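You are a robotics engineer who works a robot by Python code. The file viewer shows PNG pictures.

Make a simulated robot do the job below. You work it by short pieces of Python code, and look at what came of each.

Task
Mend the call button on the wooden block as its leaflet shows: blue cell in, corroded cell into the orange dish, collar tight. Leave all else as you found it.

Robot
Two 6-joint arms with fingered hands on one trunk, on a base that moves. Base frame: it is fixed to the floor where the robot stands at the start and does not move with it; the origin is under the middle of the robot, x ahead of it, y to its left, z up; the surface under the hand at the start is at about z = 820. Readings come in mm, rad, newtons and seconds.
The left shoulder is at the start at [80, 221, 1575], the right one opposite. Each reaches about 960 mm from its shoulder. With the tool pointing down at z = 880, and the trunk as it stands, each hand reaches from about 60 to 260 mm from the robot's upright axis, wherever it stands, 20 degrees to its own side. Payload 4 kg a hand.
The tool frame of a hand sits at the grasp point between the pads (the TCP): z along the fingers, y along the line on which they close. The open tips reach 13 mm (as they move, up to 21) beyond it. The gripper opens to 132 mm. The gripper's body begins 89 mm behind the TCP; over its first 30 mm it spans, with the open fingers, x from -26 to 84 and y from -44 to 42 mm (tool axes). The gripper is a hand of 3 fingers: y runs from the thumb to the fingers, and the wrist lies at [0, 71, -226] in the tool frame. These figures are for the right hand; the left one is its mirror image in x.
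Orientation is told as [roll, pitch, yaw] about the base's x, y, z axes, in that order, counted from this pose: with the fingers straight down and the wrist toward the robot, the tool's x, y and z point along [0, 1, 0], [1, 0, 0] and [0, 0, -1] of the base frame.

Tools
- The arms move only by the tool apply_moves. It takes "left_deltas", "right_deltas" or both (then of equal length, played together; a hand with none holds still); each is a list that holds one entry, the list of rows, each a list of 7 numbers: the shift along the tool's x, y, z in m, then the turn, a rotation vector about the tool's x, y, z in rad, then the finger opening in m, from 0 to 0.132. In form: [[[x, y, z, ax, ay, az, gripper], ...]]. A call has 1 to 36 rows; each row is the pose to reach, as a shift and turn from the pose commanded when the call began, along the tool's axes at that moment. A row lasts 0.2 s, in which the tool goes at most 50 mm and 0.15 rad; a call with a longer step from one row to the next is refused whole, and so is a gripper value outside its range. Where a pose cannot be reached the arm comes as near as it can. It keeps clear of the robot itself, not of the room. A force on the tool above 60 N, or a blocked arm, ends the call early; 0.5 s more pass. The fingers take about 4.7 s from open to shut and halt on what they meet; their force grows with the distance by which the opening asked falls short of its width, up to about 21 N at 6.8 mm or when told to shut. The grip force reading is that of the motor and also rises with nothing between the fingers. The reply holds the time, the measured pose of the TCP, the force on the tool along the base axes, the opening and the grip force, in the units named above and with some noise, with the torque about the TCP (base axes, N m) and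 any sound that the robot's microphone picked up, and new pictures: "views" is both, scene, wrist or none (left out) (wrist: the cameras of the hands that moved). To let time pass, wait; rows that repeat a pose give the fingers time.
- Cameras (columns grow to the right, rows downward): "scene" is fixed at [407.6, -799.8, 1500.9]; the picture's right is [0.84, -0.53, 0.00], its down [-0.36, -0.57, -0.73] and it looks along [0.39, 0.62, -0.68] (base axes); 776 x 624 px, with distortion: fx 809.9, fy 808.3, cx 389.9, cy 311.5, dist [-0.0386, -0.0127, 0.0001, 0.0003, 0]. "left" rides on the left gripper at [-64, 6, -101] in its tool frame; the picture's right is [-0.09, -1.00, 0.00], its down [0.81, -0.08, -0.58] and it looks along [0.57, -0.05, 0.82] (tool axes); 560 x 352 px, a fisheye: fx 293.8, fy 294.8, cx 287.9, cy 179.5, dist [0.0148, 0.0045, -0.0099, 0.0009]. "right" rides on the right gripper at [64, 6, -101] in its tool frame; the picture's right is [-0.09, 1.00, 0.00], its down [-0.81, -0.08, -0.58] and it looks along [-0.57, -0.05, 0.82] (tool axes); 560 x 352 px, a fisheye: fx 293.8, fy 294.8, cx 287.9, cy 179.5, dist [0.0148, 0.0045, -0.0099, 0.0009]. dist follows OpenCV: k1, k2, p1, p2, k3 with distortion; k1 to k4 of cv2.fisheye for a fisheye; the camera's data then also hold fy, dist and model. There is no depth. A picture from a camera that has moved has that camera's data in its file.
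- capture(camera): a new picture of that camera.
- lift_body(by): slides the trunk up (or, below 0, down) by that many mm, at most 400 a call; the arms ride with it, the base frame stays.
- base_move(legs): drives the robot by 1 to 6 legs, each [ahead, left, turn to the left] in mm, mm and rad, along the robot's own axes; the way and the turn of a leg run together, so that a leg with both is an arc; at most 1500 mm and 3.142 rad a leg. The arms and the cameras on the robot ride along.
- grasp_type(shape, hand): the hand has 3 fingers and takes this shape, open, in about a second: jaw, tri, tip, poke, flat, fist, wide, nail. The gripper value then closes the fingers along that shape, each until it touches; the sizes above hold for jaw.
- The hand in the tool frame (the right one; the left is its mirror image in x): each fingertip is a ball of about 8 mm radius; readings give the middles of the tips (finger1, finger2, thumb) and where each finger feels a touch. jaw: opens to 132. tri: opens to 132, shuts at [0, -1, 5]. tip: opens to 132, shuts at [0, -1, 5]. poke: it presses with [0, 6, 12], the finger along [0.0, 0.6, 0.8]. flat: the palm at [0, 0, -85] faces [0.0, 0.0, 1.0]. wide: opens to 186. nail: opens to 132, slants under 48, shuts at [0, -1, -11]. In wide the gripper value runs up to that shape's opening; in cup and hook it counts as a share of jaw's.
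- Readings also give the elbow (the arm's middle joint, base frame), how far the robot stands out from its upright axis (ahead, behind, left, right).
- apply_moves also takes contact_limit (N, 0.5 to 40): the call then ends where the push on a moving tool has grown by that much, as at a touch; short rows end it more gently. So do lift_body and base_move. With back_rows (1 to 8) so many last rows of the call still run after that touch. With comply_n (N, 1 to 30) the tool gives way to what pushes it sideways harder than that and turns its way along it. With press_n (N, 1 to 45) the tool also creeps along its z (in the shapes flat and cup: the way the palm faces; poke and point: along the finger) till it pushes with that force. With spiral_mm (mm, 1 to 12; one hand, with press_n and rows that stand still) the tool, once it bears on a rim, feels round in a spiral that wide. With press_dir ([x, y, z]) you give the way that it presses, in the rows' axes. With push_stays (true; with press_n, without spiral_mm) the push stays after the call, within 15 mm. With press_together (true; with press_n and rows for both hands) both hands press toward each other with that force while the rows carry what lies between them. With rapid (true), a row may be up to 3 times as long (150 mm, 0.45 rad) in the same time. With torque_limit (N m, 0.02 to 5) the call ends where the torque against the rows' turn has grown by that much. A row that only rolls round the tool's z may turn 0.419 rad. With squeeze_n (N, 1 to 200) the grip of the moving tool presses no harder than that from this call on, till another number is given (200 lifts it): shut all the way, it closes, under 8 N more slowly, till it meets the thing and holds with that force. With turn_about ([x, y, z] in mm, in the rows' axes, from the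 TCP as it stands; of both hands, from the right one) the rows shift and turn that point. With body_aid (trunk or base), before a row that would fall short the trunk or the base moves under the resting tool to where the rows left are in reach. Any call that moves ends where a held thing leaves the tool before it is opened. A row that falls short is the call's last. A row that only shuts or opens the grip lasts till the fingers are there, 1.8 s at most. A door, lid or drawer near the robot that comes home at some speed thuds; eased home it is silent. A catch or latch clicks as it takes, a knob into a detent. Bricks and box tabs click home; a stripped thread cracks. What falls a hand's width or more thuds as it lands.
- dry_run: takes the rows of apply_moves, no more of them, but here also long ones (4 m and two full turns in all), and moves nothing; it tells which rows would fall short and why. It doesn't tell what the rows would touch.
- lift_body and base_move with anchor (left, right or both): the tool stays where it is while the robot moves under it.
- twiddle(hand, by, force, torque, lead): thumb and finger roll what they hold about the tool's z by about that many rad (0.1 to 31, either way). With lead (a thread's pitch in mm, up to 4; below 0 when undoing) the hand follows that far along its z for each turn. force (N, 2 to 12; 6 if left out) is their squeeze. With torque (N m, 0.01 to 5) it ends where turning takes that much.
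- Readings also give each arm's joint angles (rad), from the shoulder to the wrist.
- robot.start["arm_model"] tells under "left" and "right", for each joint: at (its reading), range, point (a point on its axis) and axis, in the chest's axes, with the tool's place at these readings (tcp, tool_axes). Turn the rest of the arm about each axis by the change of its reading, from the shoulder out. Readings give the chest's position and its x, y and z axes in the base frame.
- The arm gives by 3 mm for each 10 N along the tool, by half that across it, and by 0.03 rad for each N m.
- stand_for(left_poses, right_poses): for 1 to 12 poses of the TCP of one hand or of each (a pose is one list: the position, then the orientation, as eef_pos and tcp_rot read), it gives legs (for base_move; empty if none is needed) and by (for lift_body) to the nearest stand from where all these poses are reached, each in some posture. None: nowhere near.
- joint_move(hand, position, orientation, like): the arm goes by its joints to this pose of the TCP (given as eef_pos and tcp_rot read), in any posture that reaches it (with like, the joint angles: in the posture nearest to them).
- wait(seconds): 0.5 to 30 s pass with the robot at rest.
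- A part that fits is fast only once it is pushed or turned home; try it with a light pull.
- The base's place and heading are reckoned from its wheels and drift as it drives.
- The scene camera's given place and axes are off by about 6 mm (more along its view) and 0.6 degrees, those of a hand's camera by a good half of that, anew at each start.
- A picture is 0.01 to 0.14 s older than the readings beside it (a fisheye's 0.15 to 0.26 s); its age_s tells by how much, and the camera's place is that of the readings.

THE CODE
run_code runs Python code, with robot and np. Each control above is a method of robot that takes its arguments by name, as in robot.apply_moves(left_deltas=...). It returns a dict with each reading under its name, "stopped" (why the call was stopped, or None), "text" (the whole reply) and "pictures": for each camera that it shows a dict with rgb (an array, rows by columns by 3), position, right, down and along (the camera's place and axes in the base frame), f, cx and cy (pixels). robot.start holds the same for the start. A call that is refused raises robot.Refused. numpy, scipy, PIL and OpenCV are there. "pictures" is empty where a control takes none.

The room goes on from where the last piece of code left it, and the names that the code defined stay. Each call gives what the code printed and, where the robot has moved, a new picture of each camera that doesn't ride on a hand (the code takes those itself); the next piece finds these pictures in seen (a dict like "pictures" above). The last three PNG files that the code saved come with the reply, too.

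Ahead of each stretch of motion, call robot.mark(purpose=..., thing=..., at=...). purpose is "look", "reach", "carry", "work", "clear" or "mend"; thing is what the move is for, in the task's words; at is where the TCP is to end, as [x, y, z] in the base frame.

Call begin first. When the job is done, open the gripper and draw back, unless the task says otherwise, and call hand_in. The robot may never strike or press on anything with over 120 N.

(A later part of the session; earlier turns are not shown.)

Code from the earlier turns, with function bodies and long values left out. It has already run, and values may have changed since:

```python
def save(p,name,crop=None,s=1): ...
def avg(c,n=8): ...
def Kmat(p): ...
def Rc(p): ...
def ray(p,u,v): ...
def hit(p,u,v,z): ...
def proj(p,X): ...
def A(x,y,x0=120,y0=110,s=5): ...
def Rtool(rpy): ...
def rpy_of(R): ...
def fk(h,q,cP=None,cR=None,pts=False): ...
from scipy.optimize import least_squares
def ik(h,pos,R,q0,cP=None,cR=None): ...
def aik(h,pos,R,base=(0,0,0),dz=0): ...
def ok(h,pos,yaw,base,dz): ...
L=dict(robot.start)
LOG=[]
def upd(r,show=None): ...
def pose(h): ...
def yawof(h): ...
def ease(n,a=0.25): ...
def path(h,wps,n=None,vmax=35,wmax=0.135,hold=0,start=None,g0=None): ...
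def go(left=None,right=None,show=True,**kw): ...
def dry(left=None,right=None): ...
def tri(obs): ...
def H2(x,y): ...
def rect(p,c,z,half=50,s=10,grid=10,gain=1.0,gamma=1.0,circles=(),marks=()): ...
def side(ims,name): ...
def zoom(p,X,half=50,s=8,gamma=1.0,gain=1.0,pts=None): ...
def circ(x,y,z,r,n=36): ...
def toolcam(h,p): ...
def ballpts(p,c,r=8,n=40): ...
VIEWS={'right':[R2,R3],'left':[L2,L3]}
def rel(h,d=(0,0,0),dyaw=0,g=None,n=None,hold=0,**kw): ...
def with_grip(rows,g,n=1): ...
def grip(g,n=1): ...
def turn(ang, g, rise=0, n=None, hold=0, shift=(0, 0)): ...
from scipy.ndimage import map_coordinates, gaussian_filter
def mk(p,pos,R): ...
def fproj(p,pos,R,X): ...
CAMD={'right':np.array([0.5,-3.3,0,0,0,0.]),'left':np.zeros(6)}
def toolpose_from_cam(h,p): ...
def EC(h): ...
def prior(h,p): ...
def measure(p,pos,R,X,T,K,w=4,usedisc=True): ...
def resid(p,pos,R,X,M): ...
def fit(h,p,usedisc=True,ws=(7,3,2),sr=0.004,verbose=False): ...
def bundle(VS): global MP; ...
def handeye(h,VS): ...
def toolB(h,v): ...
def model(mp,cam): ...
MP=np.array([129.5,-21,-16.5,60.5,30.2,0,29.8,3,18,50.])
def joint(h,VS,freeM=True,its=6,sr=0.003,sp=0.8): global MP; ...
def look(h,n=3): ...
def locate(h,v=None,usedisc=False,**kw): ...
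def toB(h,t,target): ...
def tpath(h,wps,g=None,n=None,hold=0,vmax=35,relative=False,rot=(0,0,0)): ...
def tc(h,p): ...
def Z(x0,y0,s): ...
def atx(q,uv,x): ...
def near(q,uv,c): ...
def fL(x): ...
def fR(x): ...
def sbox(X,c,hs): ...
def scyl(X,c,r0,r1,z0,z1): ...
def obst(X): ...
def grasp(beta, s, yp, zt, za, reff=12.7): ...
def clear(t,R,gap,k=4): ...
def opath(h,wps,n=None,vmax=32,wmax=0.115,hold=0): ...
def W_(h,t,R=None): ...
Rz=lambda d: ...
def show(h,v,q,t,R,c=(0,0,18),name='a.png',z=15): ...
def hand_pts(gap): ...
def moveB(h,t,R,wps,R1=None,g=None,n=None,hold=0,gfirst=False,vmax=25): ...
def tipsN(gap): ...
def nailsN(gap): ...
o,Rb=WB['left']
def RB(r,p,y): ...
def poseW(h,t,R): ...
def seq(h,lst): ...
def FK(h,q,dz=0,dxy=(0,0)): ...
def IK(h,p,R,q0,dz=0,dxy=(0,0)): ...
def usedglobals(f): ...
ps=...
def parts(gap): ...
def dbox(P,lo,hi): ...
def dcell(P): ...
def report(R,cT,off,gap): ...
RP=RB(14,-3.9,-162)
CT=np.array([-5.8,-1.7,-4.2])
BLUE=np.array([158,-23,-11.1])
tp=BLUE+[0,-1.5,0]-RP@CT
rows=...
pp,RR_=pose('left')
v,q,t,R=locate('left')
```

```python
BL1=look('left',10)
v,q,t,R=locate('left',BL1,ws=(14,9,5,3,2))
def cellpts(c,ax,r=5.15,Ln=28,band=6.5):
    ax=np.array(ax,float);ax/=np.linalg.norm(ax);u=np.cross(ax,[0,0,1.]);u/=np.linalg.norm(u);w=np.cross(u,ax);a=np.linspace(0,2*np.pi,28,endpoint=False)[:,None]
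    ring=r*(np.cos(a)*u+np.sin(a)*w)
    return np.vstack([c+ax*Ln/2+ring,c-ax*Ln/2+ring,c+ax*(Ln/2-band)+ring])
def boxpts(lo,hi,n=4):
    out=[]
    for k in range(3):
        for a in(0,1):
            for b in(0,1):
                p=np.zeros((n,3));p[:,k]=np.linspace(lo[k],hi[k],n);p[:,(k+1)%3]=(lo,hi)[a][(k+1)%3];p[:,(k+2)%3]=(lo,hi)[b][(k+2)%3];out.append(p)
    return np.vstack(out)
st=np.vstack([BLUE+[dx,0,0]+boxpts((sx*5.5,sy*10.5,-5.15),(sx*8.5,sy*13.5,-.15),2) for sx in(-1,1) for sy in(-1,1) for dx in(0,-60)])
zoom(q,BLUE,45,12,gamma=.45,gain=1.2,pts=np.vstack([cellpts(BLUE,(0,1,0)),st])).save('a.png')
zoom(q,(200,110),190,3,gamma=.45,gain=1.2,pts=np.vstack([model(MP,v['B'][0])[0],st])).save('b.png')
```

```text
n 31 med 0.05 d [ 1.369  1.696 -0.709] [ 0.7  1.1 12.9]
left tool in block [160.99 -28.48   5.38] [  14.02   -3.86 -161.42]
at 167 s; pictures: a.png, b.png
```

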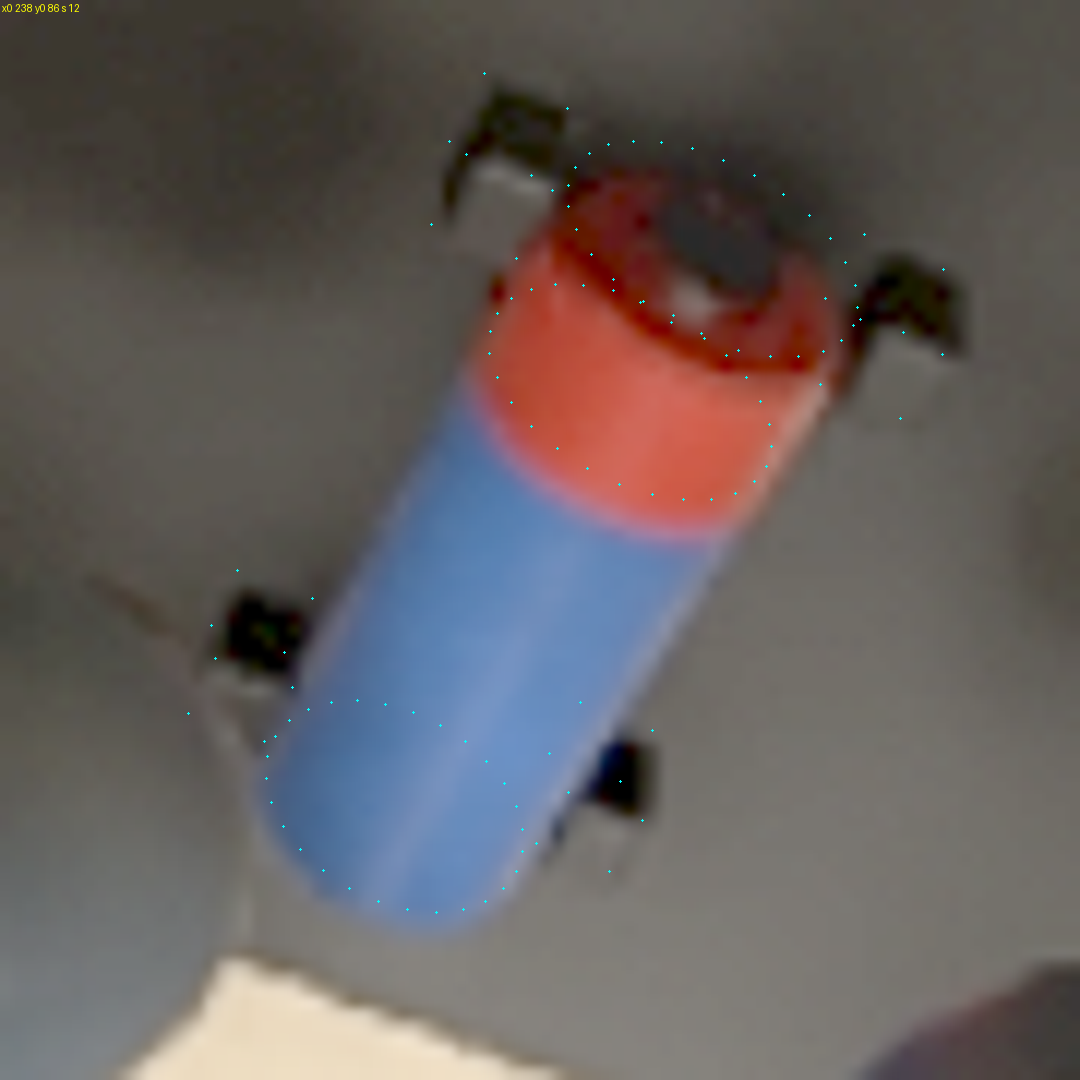

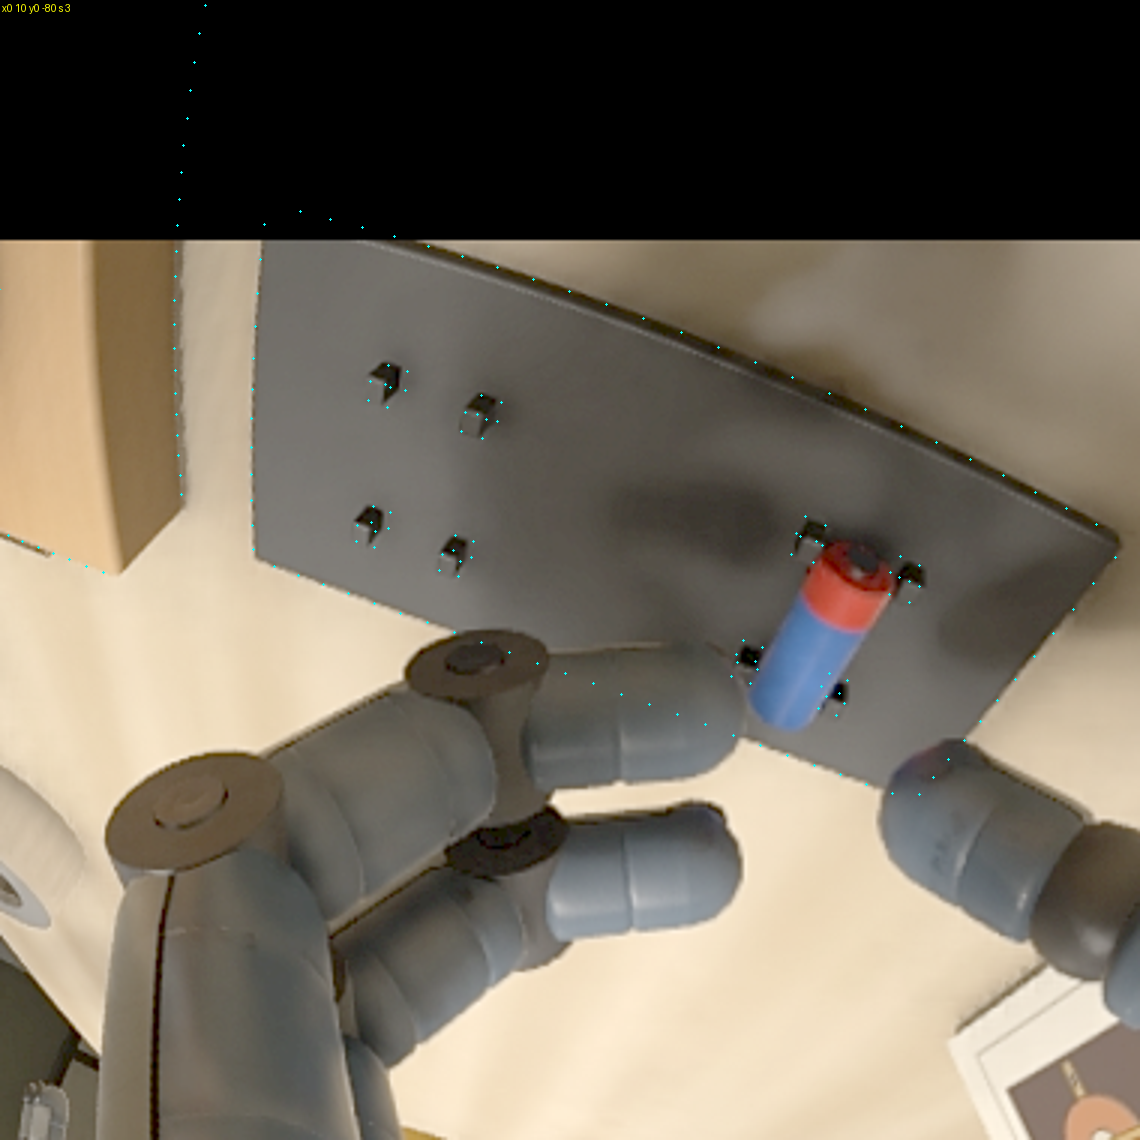

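```python
def cellcurves(c,ax,cam,r,Ln,band):
    ax=ax/np.linalg.norm(ax);d=cam-c;dp=d-(d@ax)*ax;D=np.linalg.norm(dp);w=dp/D;u=np.cross(ax,w);a0=np.arccos(r/D)
    pt=lambda s,a:c+np.outer(np.broadcast_to(s,np.broadcast(s,a).shape),ax)+r*(np.outer(np.broadcast_to(np.cos(a),np.broadcast(s,a).shape),w)+np.outer(np.broadcast_to(np.sin(a),np.broadcast(s,a).shape),u))
    s=np.linspace(-Ln/2+1,Ln/2-1,14);a=np.linspace(-1.15,1.15,11);e=1e-2
    X=[pt(s,a0),pt(s,-a0),pt(-Ln/2,a),pt(Ln/2-band,a),pt(Ln/2,a),pt(Ln/2,a+np.pi)]
    Y=[pt(s+e,a0),pt(s+e,-a0),pt(-Ln/2,a+e),pt(Ln/2-band,a+e),pt(Ln/2,a+e),pt(Ln/2,a+np.pi+e)]
    return np.vstack(X),np.vstack(Y),np.concatenate([np.full(len(x),i) for i,x in enumerate(X)])
def edges(q,X,Y,w=3,thr=3):
    im=np.stack([gaussian_filter(q['rgb'][...,i].astype(float),0.6) for i in range(3)],-1)
    uv=proj(q,X);tg=proj(q,Y)-uv;tg/=np.linalg.norm(tg,axis=1)[:,None];nn=np.c_[-tg[:,1],tg[:,0]];ss=np.arange(-w-3,w+3.01,.25);out=[]
    for i in range(len(X)):
        pr=sum(np.stack([map_coordinates(im[...,c],(uv[i]+k*tg[i]+ss[:,None]*nn[i]).T[::-1],order=1,mode='nearest') for c in range(3)],-1) for k in(-1,0,1))/3
        g=np.linalg.norm(pr[4:]-pr[:-4],axis=1);s2=ss[2:-2];j=np.argmax(np.where(np.abs(s2)<=w,g,0))
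        if g[j]<thr or abs(s2[j])>=w:continue
        sl=slice(max(0,j-6),j+7);ww=np.maximum(g[sl]-.5*g[j],0);out.append((i,*(uv[i]+(ww*s2[sl]).sum()/ww.sum()*nn[i]),*nn[i]))
    return np.array(out)
def eres(q,X,M): return ((proj(q,X[M[:,0].astype(int)])-M[:,1:3])*M[:,3:5]).sum(1)
def efit(q,fun,x0,sig,ws=(4,2.5,1.5),use=None,thr=3):
    x0=np.array(x0,float);x=x0.copy()
    for w in ws:
        X,Y,K=fun(x);M=edges(q,X,Y,w,thr)
        if use is not None: M=M[use(M,K[M[:,0].astype(int)])]
        x=least_squares(lambda x:np.r_[eres(q,fun(x)[0],M),.4*(x-x0)/np.array(sig)],x,loss='soft_l1',f_scale=.4,x_scale=sig).x
    r=eres(q,fun(x)[0],M);print('fit',x.round(3),'n',len(M),'med',np.median(np.abs(r)).round(2));return x,M
cam=np.array(q['position'])
fun=lambda x:cellcurves(np.array([x[0],x[1],-16.27+x[3]]),np.array([-x[2],1,0]),cam,x[3],x[4],x[5])
x,M=efit(q,fun,[158,-23.6,0,5.15,28.3,7],[2,2,.05,.3,1,1])
zoom(q,BLUE,45,12,gamma=.45,gain=1.2,pts=fun(x)[0]).save('a.png')
for i,vv in enumerate(VIEWS['left']+VIEWS['right']):
    if 'B' in vv:
        qq=mk(vv,*vv['B']);uv=proj(qq,BLUE[None])[0];print(i,vv['t'],vv['B'][0].round(0),uv.round(0),end=' | ')
```

```text
fit [158.169 -24.025  -0.003   5.184  27.503   6.605] n 66 med 0.19
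23 88.0 [ -4.  64. 143.] [489. 177.] | 24 95.6 [ 36. -40. 152.] [563. 192.] | 25 96.1 [ 36. -40. 152.] [563. 192.] | 26 98.8 [ 34. -40. 130.] [585. 181.] | 27 100.5 [ 35. -41. 128.] [585. 179.] | 28 101.6 [ 35. -41. 129.] [585. 179.] | 29 102.7 [ 35. -41. 137.] [576. 182.] | 30 104.3 [ 41. -47. 128.] [591. 129.] | 31 105.9 [ 41. -46. 125.] [593. 127.] | 32 107.2 [ 36. -46. 126.] [586. 133.] | 33 108.3 [ 36. -47. 126.] [584. 133.] | 34 109.3 [ 35. -47. 130.] [581. 136.] | 35 111.5 [ 33. -46. 127.] [580. 150.] | 36 112.6 [ 34. -45. 127.] [581. 151.] | 37 113.4 [ 34. -46. 127.] [580. 150.] | 38 114.6 [ 33. -44. 130.] [579. 154.] | 39 118.2 [  2.  64. 148.] [496. 180.] | 40 121.5 [  3.  66. 141.] [502. 186.] | 41 123.7 [  3.  65. 121.] [516. 199.] | 42 126.1 [  2.  66. 104.] [528. 216.] | 43 128.0 [  2.  66. 106.] [526. 215.] | 44 128.7 [  2.  66. 106.] [526. 215.] | 45 130.4 [  1.  66. 109.] [525. 213.] | 46 132.2 [  0.  67. 109.] [526. 213.] | 47 134.7 [-35.  46. 116.] [427. 261.] | 48 136.9 [-36.  46. 102.] [430. 277.] | 49 142.3 [-36.  46. 102.] [431. 276.] | 50 148.1 [-24.  60. 108.] [466. 244.] | 51 150.0 [-23.  60. 102.] [474. 247.] | 52 151.8 [-23.  59. 101.] [476. 246.] | 53 152.6 [-23.  60. 100.] [475. 247.] | 54 153.2 [-23.  60. 100.] [476. 248.] | 55 154.3 [-23.  59. 102.] [475. 245.] | 56 156.3 [-23.  59. 126.] [464. 221.] | 60 166.6 [136.  52.  84.] [283. 131.] | 61 166.6 [136.  52.  84.] [283. 131.] | Traceback (most recent call last):
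  File "code85", line 32, in <module>
    qq=mk(vv,*vv['B']);uv=proj(qq,BLUE[None])[0];print(i,vv['t'],vv['B'][0].round(0),uv.round(0),end=' | ')
                                                         ~~^^^^^
KeyError: 't'
at 167 s; pictures: a.png
```

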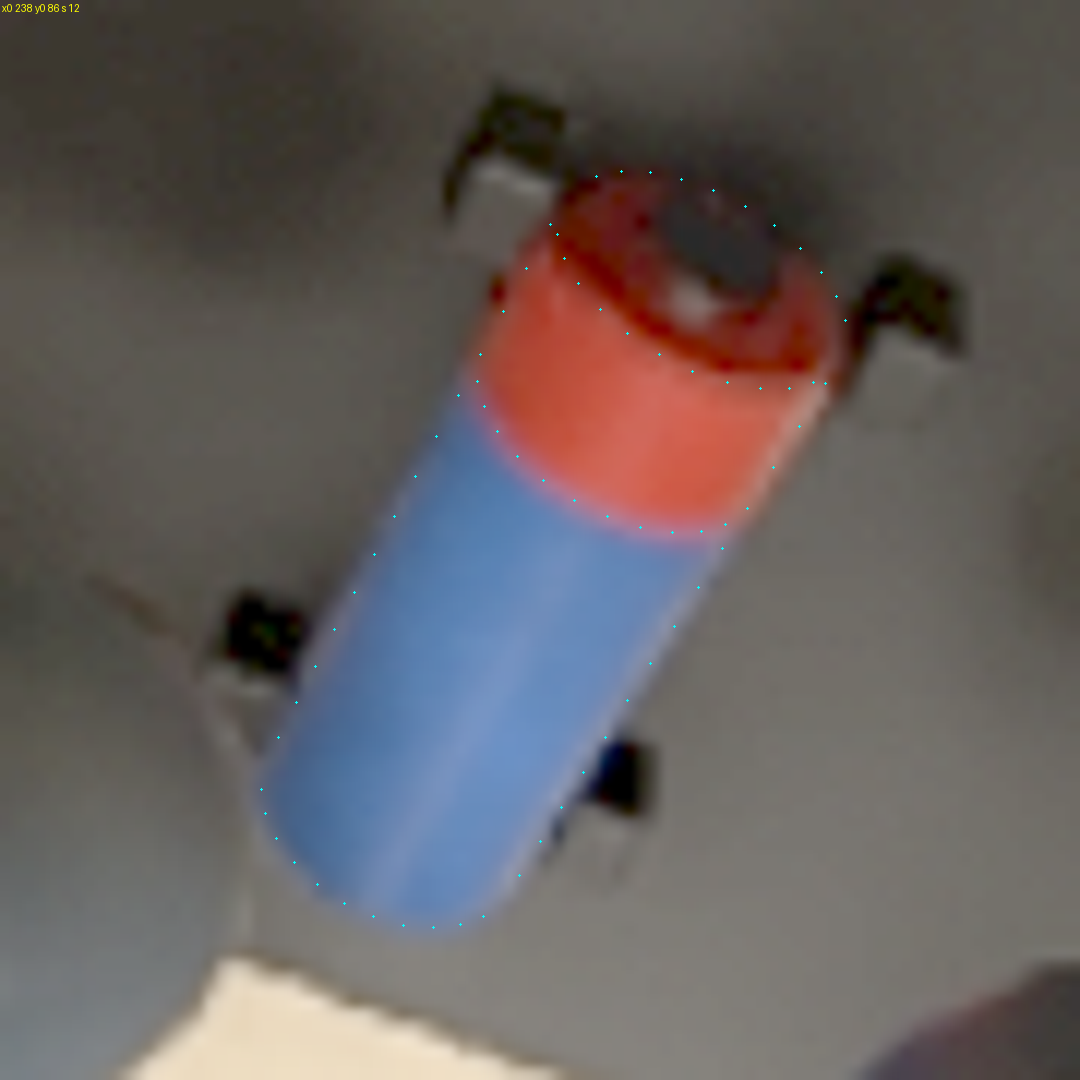

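```python
BLUE=np.array([158.17,-23.4,-11.1])
tp=BLUE+[0,-1.5,0]-R@CT;print(tp)
rows=moveB('left',t,R,[tp+[0,0,9],tp],g=12.5,n=6,hold=1)
go(left=rows,contact_limit=3,views='none')
v=look('left',8);v,q,t,R=locate('left',v);BL2=v
print('target',tp,'cell pinch pt in tool',R.T@(BLUE+[0,-1.5,0]-t))
cam=np.array(q['position'])
zoom(q,BLUE,60,9,gamma=.45,gain=1.2,pts=fun(x)[0]).save('a.png')
zoom(q,(200,150),190,3,gamma=.45,gain=1.2,pts=np.vstack([model(MP,v['B'][0])[0],st])).save('b.png')
```

```text
[158.509 -31.796 -13.649]
left pos [833.4, 88.8, 826.0] rot [0.25, -0.07, -2.886] F [-0.3, 0.5, 0.6] T [-0.02, 0.03, 0.01] gap 13.4 gf 0.1
  t 168.2 stopped: None | left joints allow a turn about the tool's z of: [0.175, -0.349]
n 31 med 0.08 d [1.712 2.367 0.619] [ 0.2  1.1 12.4]
left tool in block [158.28 -32.66 -12.33] [  14.01   -3.99 -161.41]
target [158.509 -31.796 -13.649] cell pinch pt in tool [-6.834 -2.279 -3.142]
at 168 s; pictures: scene, a.png, b.png
```

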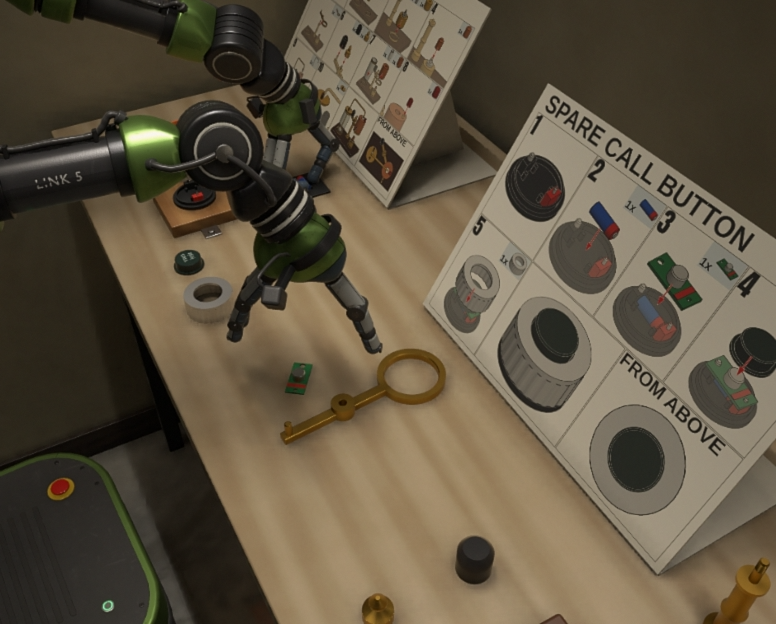

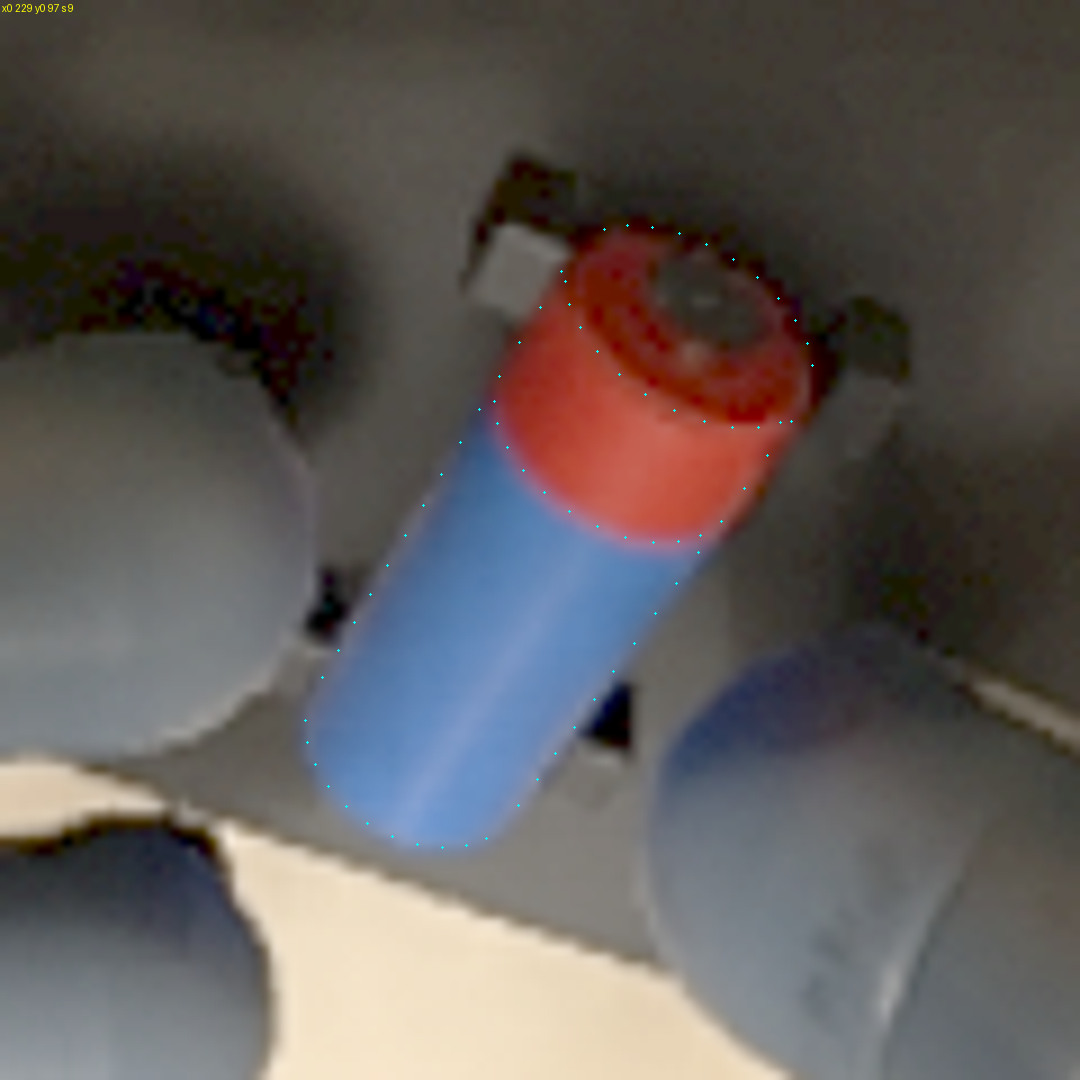

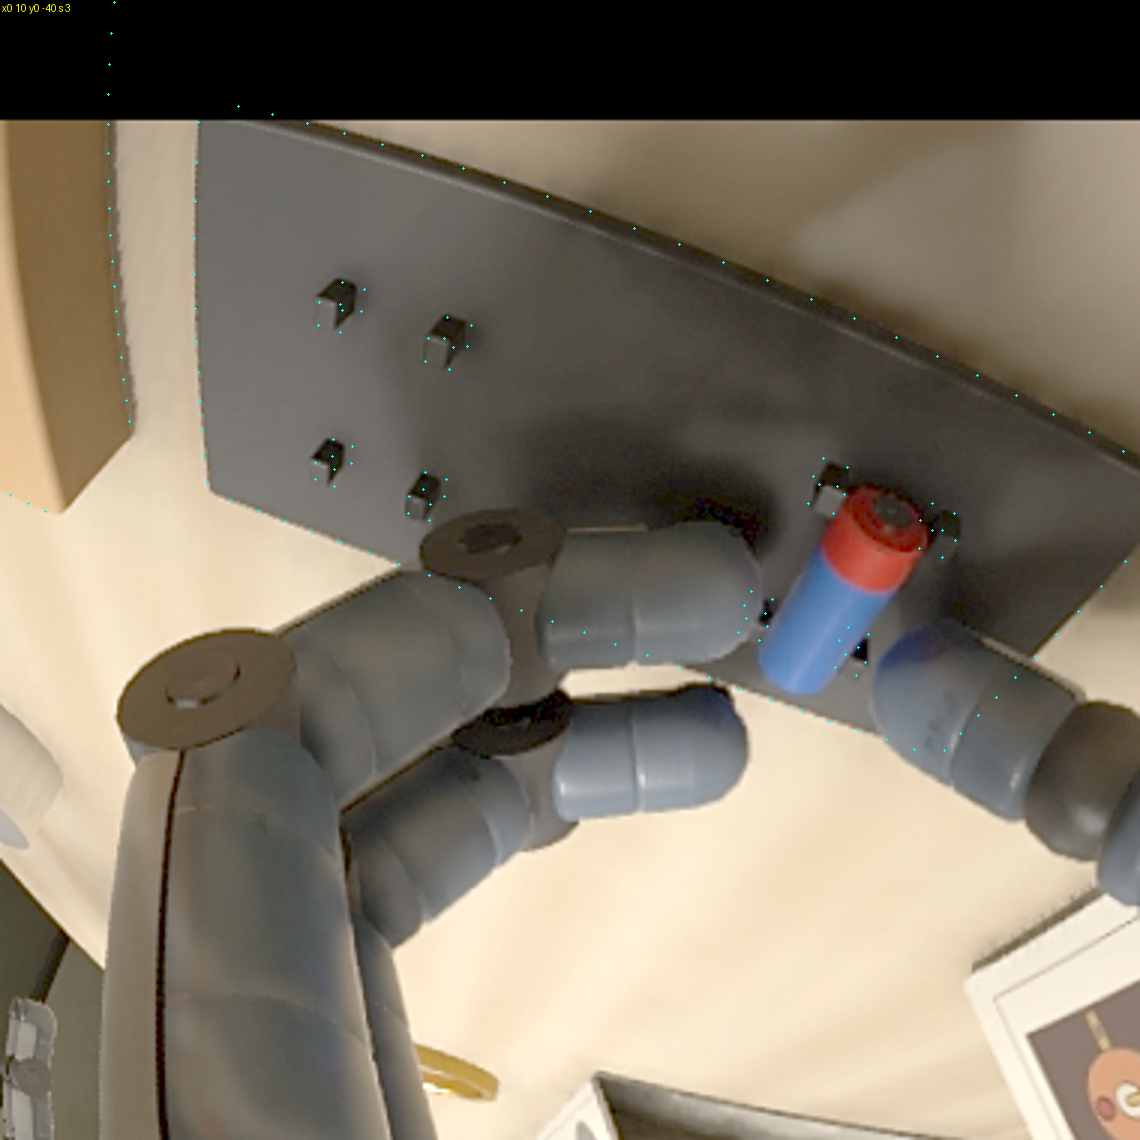

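```python
go(left=moveB('left',t,R,[tp+[0,-.1,-.35]],n=2,hold=1),views='none')
v,q,t,R=locate('left',look('left',6));BL3=v
c=R.T@(BLUE+[0,-1.5,0]-t);print('target',tp,'cell pinch pt in tool',c)
if abs(t[2]-tp[2]+.25)<.55 and abs(t[0]-tp[0])<.8 and abs(t[1]-tp[1])<1.3:
    go(left=grip(0,2),squeeze_n=7,views='none')
    v,q,t,R=locate('left',look('left',8));BL4=v
    show('left',v,q,t,R,c=BLUE,name='b.png',z=-11.1)
    print(L['left_fingertips'])
cam=np.array(q['position'])
zoom(q,BLUE,60,9,gamma=.45,gain=1.2,pts=fun(x)[0]).save('a.png')
```

```text
left pos [835.0, 89.1, 825.1] rot [0.25, -0.066, -2.885] F [0.6, 0.1, 3.5] T [0.0, -0.05, -0.02] gap 13.5 gf 0.1
  t 169.0 stopped: None | left_touch: [-, -, [-5.1, -13.3, -2.5]] | left joints allow a turn about the tool's z of: [0.175, -0.349]
n 29 med 0.08 d [ 0.111  2.964 -1.035] [ 0.2  4.7 13. ]
left tool in block [159.77 -32.4  -13.98] [  14.     -3.94 -161.49]
target [158.509 -31.796 -13.649] cell pinch pt in tool [-6.685 -0.663 -4.686]
at 169 s; pictures: scene, a.png
```

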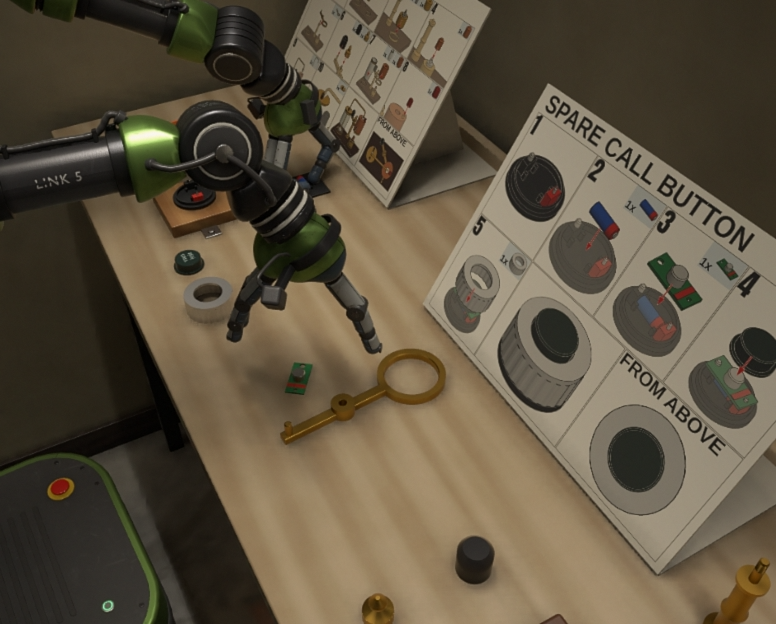

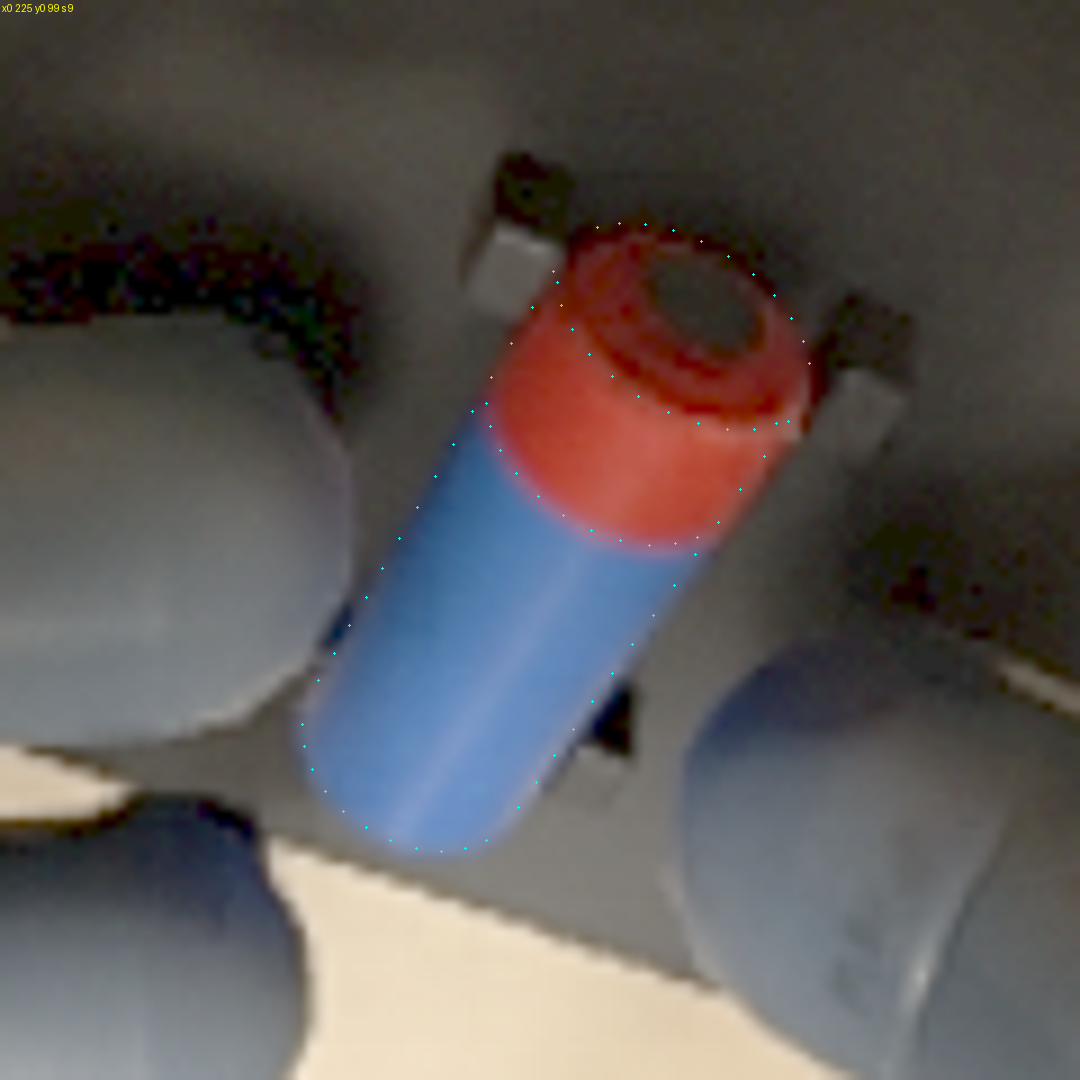

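```python
LT={e['t']:e for e in LOG if 't' in e}
for vv in VIEWS['left']:
    if 'B' in vv and 't' in vv and vv['t'] in LT and LT[vv['t']].get('left_touch'):
        e=LT[vv['t']];tt,RR_=toolB('left',vv)
        print(vv['t'],e['left_shape'],'F',e['left_wrist_force'],[None if a is None else ((tt+RR_@np.array(a)).round(1).tolist(),(np.array(a)-b).round(1).tolist()) for a,b in zip(e['left_touch'],e['left_fingertips'])])
print(EC('left'),CAMD)
wide=[vv for vv in VIEWS['left'] if 'tips' in vv and vv['tips'][0][1]>40];print(len(wide),[w_.get('t') for w_ in wide])
if wide:
    vv=wide[-1];qq=tc('left',vv);ims=[zoom(qq,tp_,40,6,gamma=.45,gain=1.2,pts=ballpts(qq,tp_)) for tp_ in vv['tips']];side(ims,'a.png')
qq=tc('left',BL3);zoom(qq,(280,190),90,6,gamma=.45,gain=1.2,pts=np.vstack([ballpts(qq,a) for a in BL3['tips']]+[nailsN(13.5)])).save('b.png')
```

```text
100.5 tip F [-0.4, -0.8, 0.2] [None, None, ([21.9, -8.0, 12.6], [5.9, -9.9, -4.2])]
101.6 tip F [0.8, -0.7, 1.1] [None, ([-5.2, -2.4, 16.1], [-1.0, -5.8, 0.8]), ([3.1, 0.5, 16.8], [5.6, 3.8, 2.3])]
105.9 tip F [-0.7, 0.5, 1.5] [None, None, ([17.4, -10.3, 12.8], [5.6, -9.0, -3.8])]
107.2 tip F [-0.9, 0.9, 2.9] [None, None, ([17.9, -11.9, 12.4], [6.6, -9.9, -4.5])]
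108.3 tip F [1.5, 0.3, 3.2] [None, ([-5.0, -0.8, 15.2], [-2.0, -5.8, 0.7]), ([4.3, -0.8, 17.2], [4.2, 2.9, 3.7])]
109.3 tip F [-0.8, 0.4, 0.8] [None, ([-3.7, -2.5, 16.0], [-0.1, -5.2, 3.2]), None]
111.5 tip F [0.0, 0.0, 4.2] [None, None, ([20.0, -11.1, 13.6], [5.6, -10.5, -4.3])]
112.6 tip F [-1.0, 0.1, 4.0] [None, ([-7.9, -0.6, 12.0], [0.5, -4.8, 3.2]), ([4.0, -0.7, 17.4], [3.2, 3.2, 2.9])]
113.4 tip F [-0.8, -0.1, 4.3] [None, ([-7.4, -0.6, 12.8], [-0.2, -4.7, 3.0]), ([4.5, -1.7, 15.1], [6.1, 2.8, 3.3])]
114.6 tip F [-1.5, -0.9, 0.1] [None, ([-3.6, -0.8, 14.8], [0.3, -6.5, 2.9]), None]
128.0 nail F [-2.8, -0.5, 0.8] [([-8.8, 14.3, 16.6], [0.4, -4.6, 3.9]), ([-6.1, -9.5, 16.6], [0.2, -3.9, 4.9]), ([3.2, 1.8, 15.6], [1.4, 5.9, 6.9])]
128.7 nail F [-2.6, 1.9, 2.7] [([-8.1, 14.3, 14.9], [0.5, -5.5, 5.7]), ([-5.3, -7.2, 14.5], [-2.0, -4.9, 7.0]), ([4.2, 1.7, 13.8], [1.1, 3.2, 8.6])]
130.4 nail F [-5.6, 0.5, 0.8] [([-5.6, 16.8, 16.4], [-1.4, -6.9, 7.3]), None, None]
136.9 nail F [-0.1, 0.1, 1.1] [None, None, ([23.1, -2.4, 12.3], [5.3, -1.9, 8.5])]
142.3 nail F [-3.1, -1.5, 0.4] [([-9.5, -10.7, 12.8], [4.6, -5.7, 8.0]), ([-2.1, -22.0, 17.3], [-4.6, -4.1, 4.7]), ([3.9, -3.6, 12.4], [-4.9, 2.9, 10.7])]
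150.0 nail F [-1.1, -0.6, 0.8] [None, None, ([22.8, -3.4, 12.7], [5.3, 0.3, 9.2])]
151.8 nail F [0.1, 0.1, -1.2] [([-5.8, -1.4, 13.1], [5.6, -5.7, 7.1]), ([-6.8, -22.3, 17.7], [1.1, -5.7, 3.9]), ([3.6, -0.4, 13.2], [-4.8, 3.6, 8.0])]
152.6 nail F [-0.6, -0.4, 1.9] [([-5.4, -0.9, 12.1], [5.6, -6.0, 7.6]), ([-7.3, -22.2, 18.1], [1.3, -5.0, 3.0]), ([4.8, -0.7, 13.9], [-4.1, 3.0, 7.6])]
153.2 nail F [-2.6, -0.6, 3.4] [([-6.1, -0.9, 12.4], [5.6, -5.5, 6.8]), ([-7.2, -21.2, 19.0], [0.7, -5.5, 1.5]), ([3.6, 0.4, 11.8], [-5.5, 3.5, 9.1])]
154.3 nail F [-2.2, 0.0, -1.2] [([-5.9, -0.5, 14.2], [4.8, -6.0, 7.1]), ([-7.5, -21.3, 16.4], [-0.3, -5.2, 6.7]), ([4.2, -0.9, 14.9], [-3.5, 2.4, 9.1])]
156.3 nail F [0.4, 0.0, 0.1] [([-5.8, -1.0, 38.9], [5.0, -5.9, 6.0]), None, ([3.7, -1.3, 38.8], [-3.6, 2.9, 8.0])]
169.0 nail F [0.6, 0.1, 3.5] [None, None, ([170.7, -22.9, -13.7], [-5.2, 1.3, 9.1])]
(array([-62.549,   3.451, -96.347]), array([[-0.094,  0.817,  0.569],
       [-0.996, -0.074, -0.058],
       [-0.006, -0.572,  0.82 ]])) {'right': array([ 0.73 , -2.682,  0.174, -0.003,  0.007,  0.001]), 'left': array([ 1.451, -2.549,  4.653,  0.005, -0.006, -0.001])}
22 [16.0, 18.5, 21.2, 24.0, 33.6, 36.0, 37.7, 47.4, 48.6, 50.6, 52.6, 54.9, 59.4, 63.1, 66.0, 68.0, 74.9, 76.9, 78.2, 80.0, 83.6, 118.2]
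at 169 s; pictures: a.png, b.png
```

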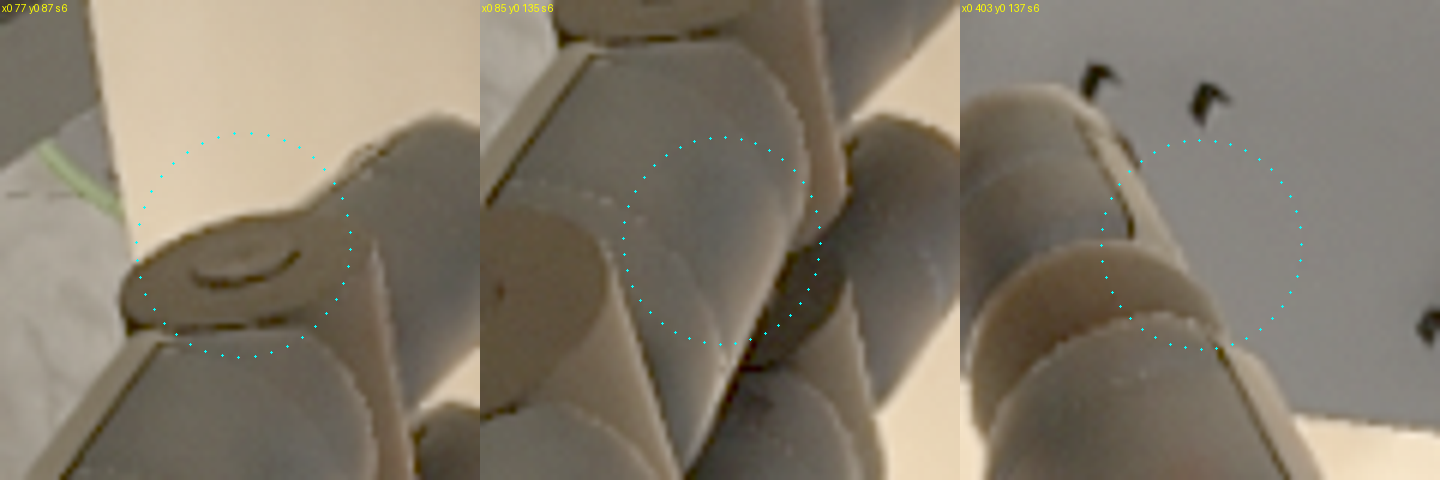

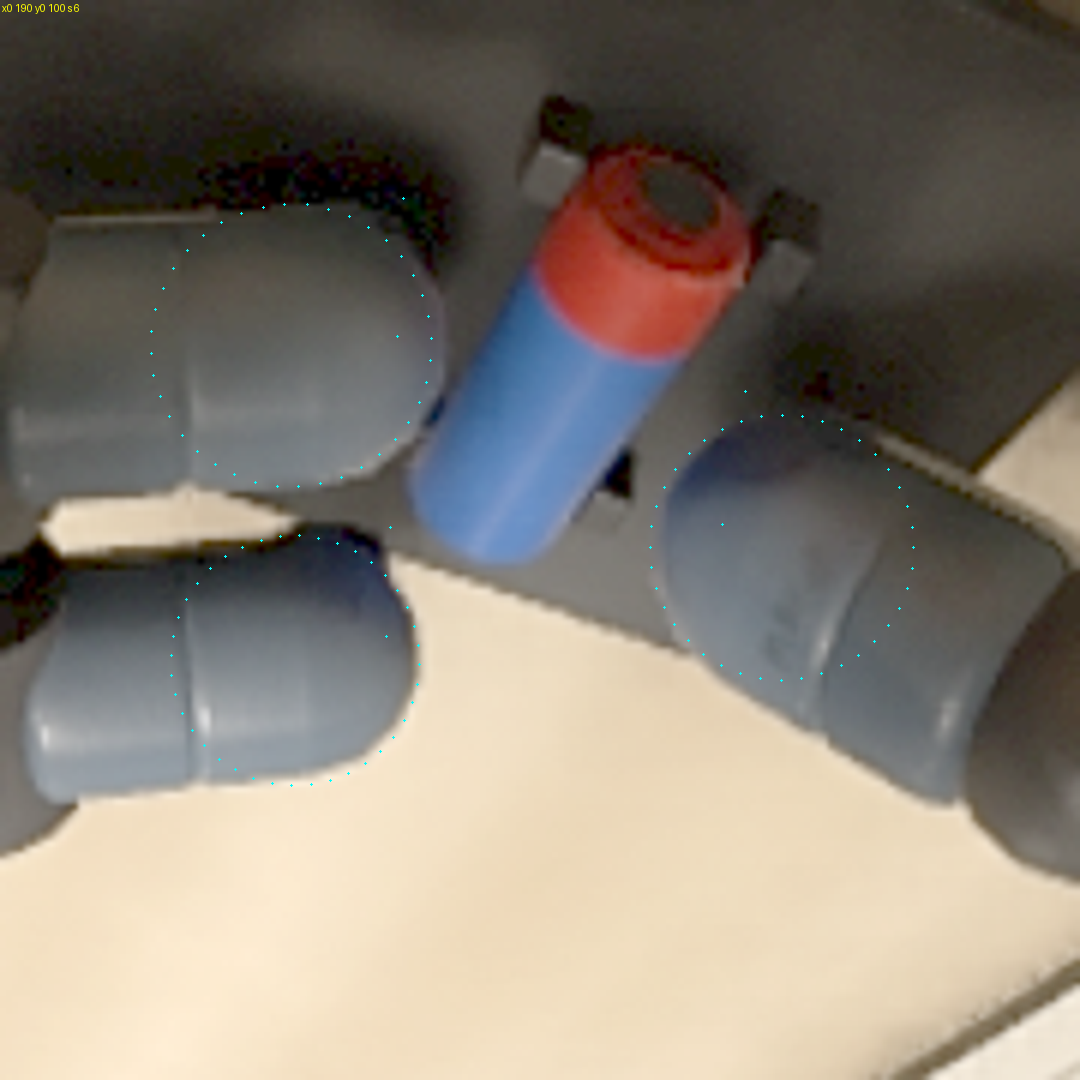

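```python
rows=with_grip(moveB('left',t,R,[t+[-.7,.3,.8]],n=2),0,2)
go(left=rows,squeeze_n=7,views='none')
v,q,t,R=locate('left',look('left',8));BL4=v
show('left',v,q,t,R,c=BLUE,name='b.png',z=-11.1)
print(L['left_fingertips'],R.T@(BLUE+[0,-1.5,0]-t))
cam=np.array(q['position'])
zoom(q,BLUE,60,9,gamma=.45,gain=1.2,pts=fun(x)[0]).save('a.png')
```

```text
left pos [834.7, 89.5, 824.3] rot [0.248, -0.07, -2.886] F [0.7, -0.7, 2.2] T [0.01, 0.01, 0.03] gap 1.5 gf 7.3
  t 170.8 stopped: None | left_mean force: [0.86, -0.55, 2.05] | left_touch: [[-10.5, 4.1, -5.0], [5.3, 3.9, -8.4], [-1.8, -4.0, -7.6]] | right_mean force: [0.0, 0.21, -0.14] | left joints allow a turn about the tool's z of: [0.175, -0.349]
n 30 med 0.14 d [1.636 1.755 0.034] [6.9 0.9 9.2]
left tool in block [159.28 -32.07 -14.71] [  13.6    -3.8  -161.57]
tips [[146.2, -21.6, -6.6], [157.0, -43.0, 0.1], [167.8, -26.2, -2.3]]
touch [[151.9, -22.5, -12.0], [157.2, -36.1, -5.1], [162.4, -27.3, -8.0]]
[[-11.9, 9.6, -10.6], [12.7, 6.6, -11.7], [0.3, -9.1, -13.3]] [-6.089 -0.974 -5.258]
at 171 s; pictures: scene, b.png, a.png
```

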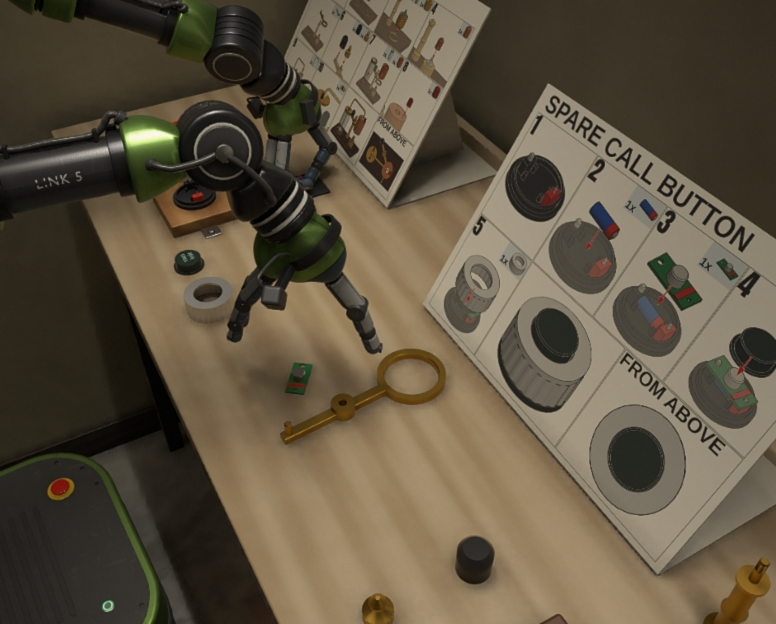

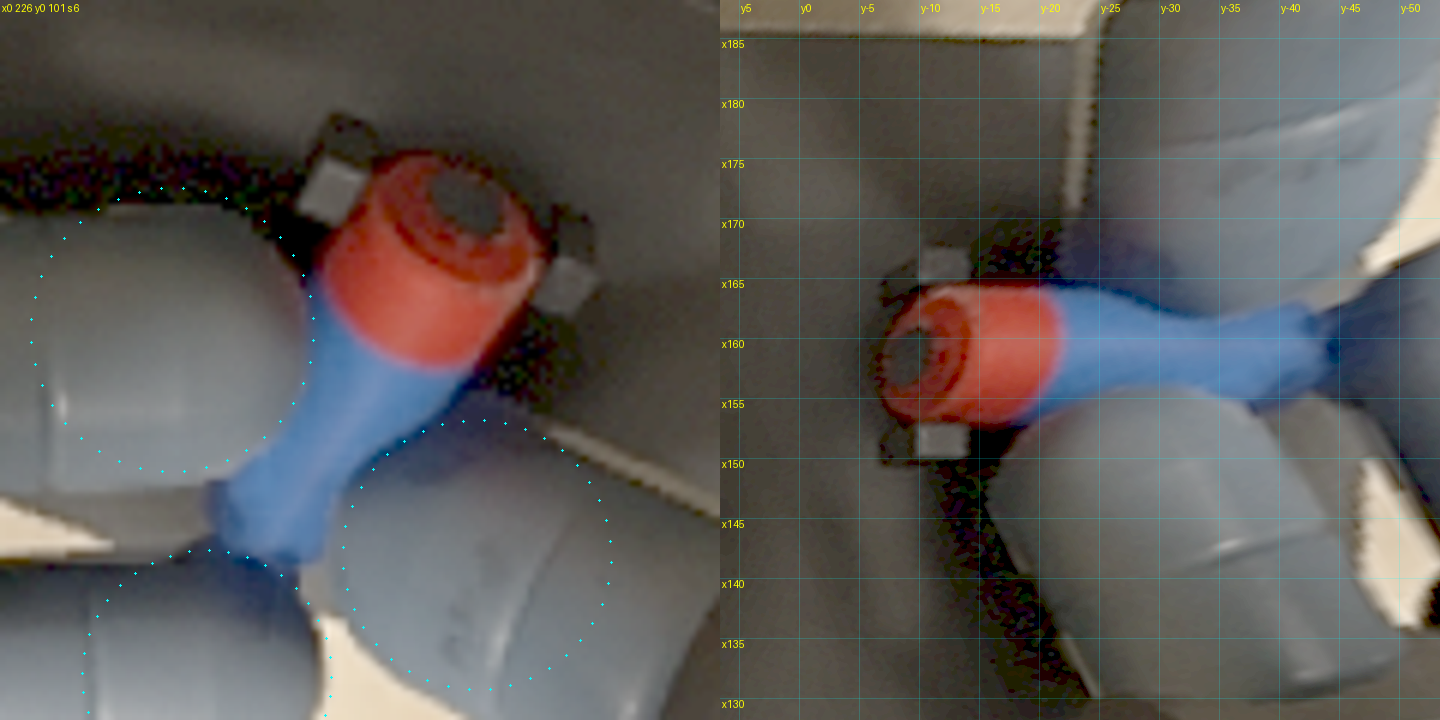

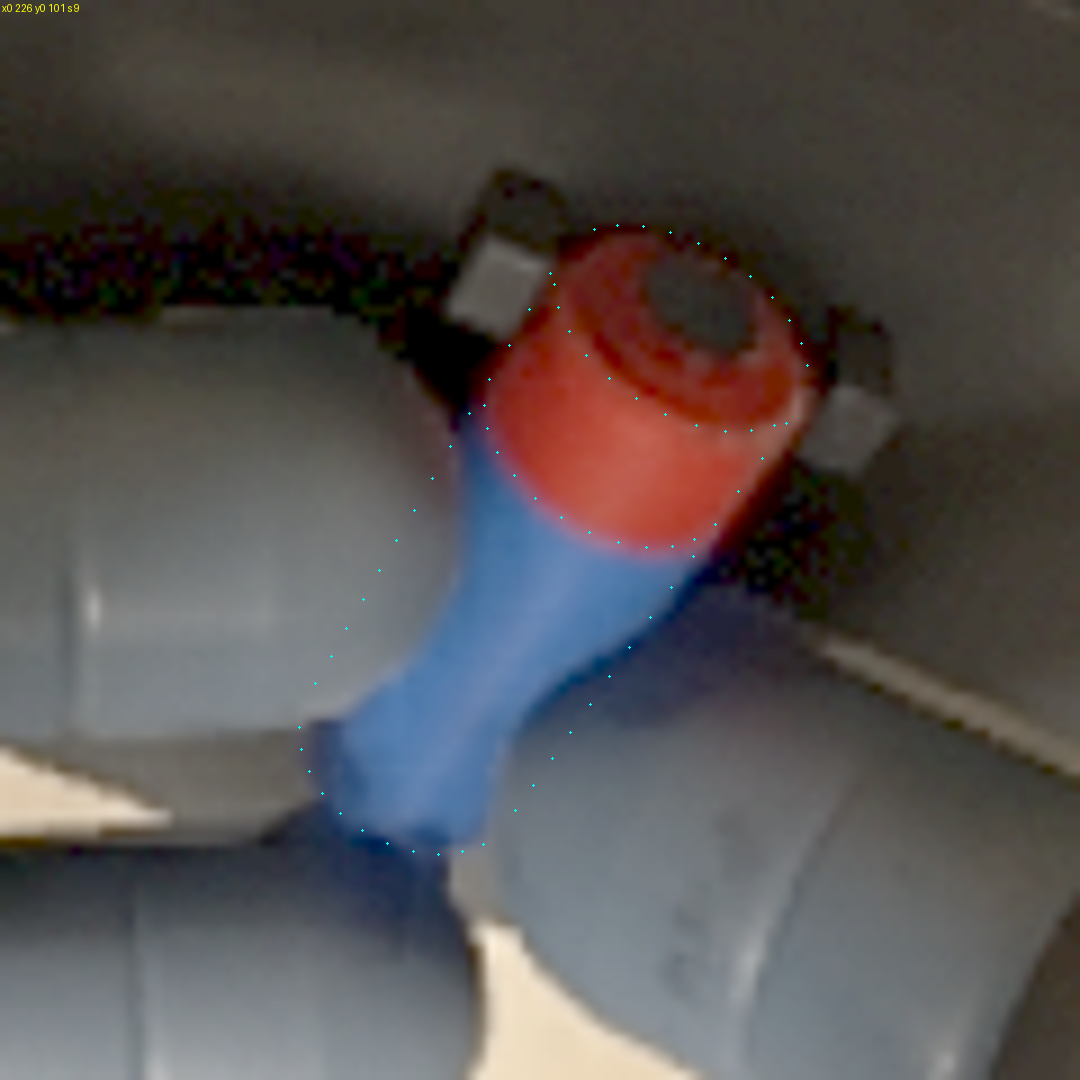

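```python
robot.mark(purpose='carry',thing='blue cell',at=[float(a) for a in W_('left',(0,8.5,14))])
rows=moveB('left',t,R,[t+[0,0,9]],n=6,hold=1)
go(left=rows,squeeze_n=8,views='none')
v,q,t,R=locate('left',look('left',8));BL5=v
print(L['left_fingertips'])
t4,R4_=toolB('left',BL4);cT=R4_.T@(np.array([x[0],x[1],-16.27+x[3]])-t4);aT=R4_.T@np.array([0,1.,0]);print(cT,aT)
qt=tc('left',v);XX=cellcurves(cT,aT,np.array(qt['position']),5.18,27.5,6.6)[0]
zoom(qt,cT,60,9,gamma=.45,gain=1.2,pts=XX).save('a.png')
```

```text
left pos [832.0, 88.9, 833.1] rot [0.251, -0.068, -2.886] F [-0.2, -0.2, -0.6] T [0.0, 0.02, -0.03] gap 0.8 gf 3.3
  t 172.8 stopped: None | left_touch: [[-6.6, 4.0, -4.6], -, [-3.0, -3.4, -8.2]] | left joints allow a turn about the tool's z of: [0.349, -0.524]
n 14 med 0.05 d [ 2.34   1.441 -2.182] [ 0.1 -0.2 32.3]
left tool in block [160.8  -32.38  -6.15] [  14.06   -3.87 -160.42]
[[-11.9, 9.6, -10.6], [11.5, 7.1, -10.3], [0.3, -10.4, -11.9]]
[-6.888 -1.248 -5.485] [-0.917 -0.315 -0.244]
at 173 s; pictures: scene, a.png
```

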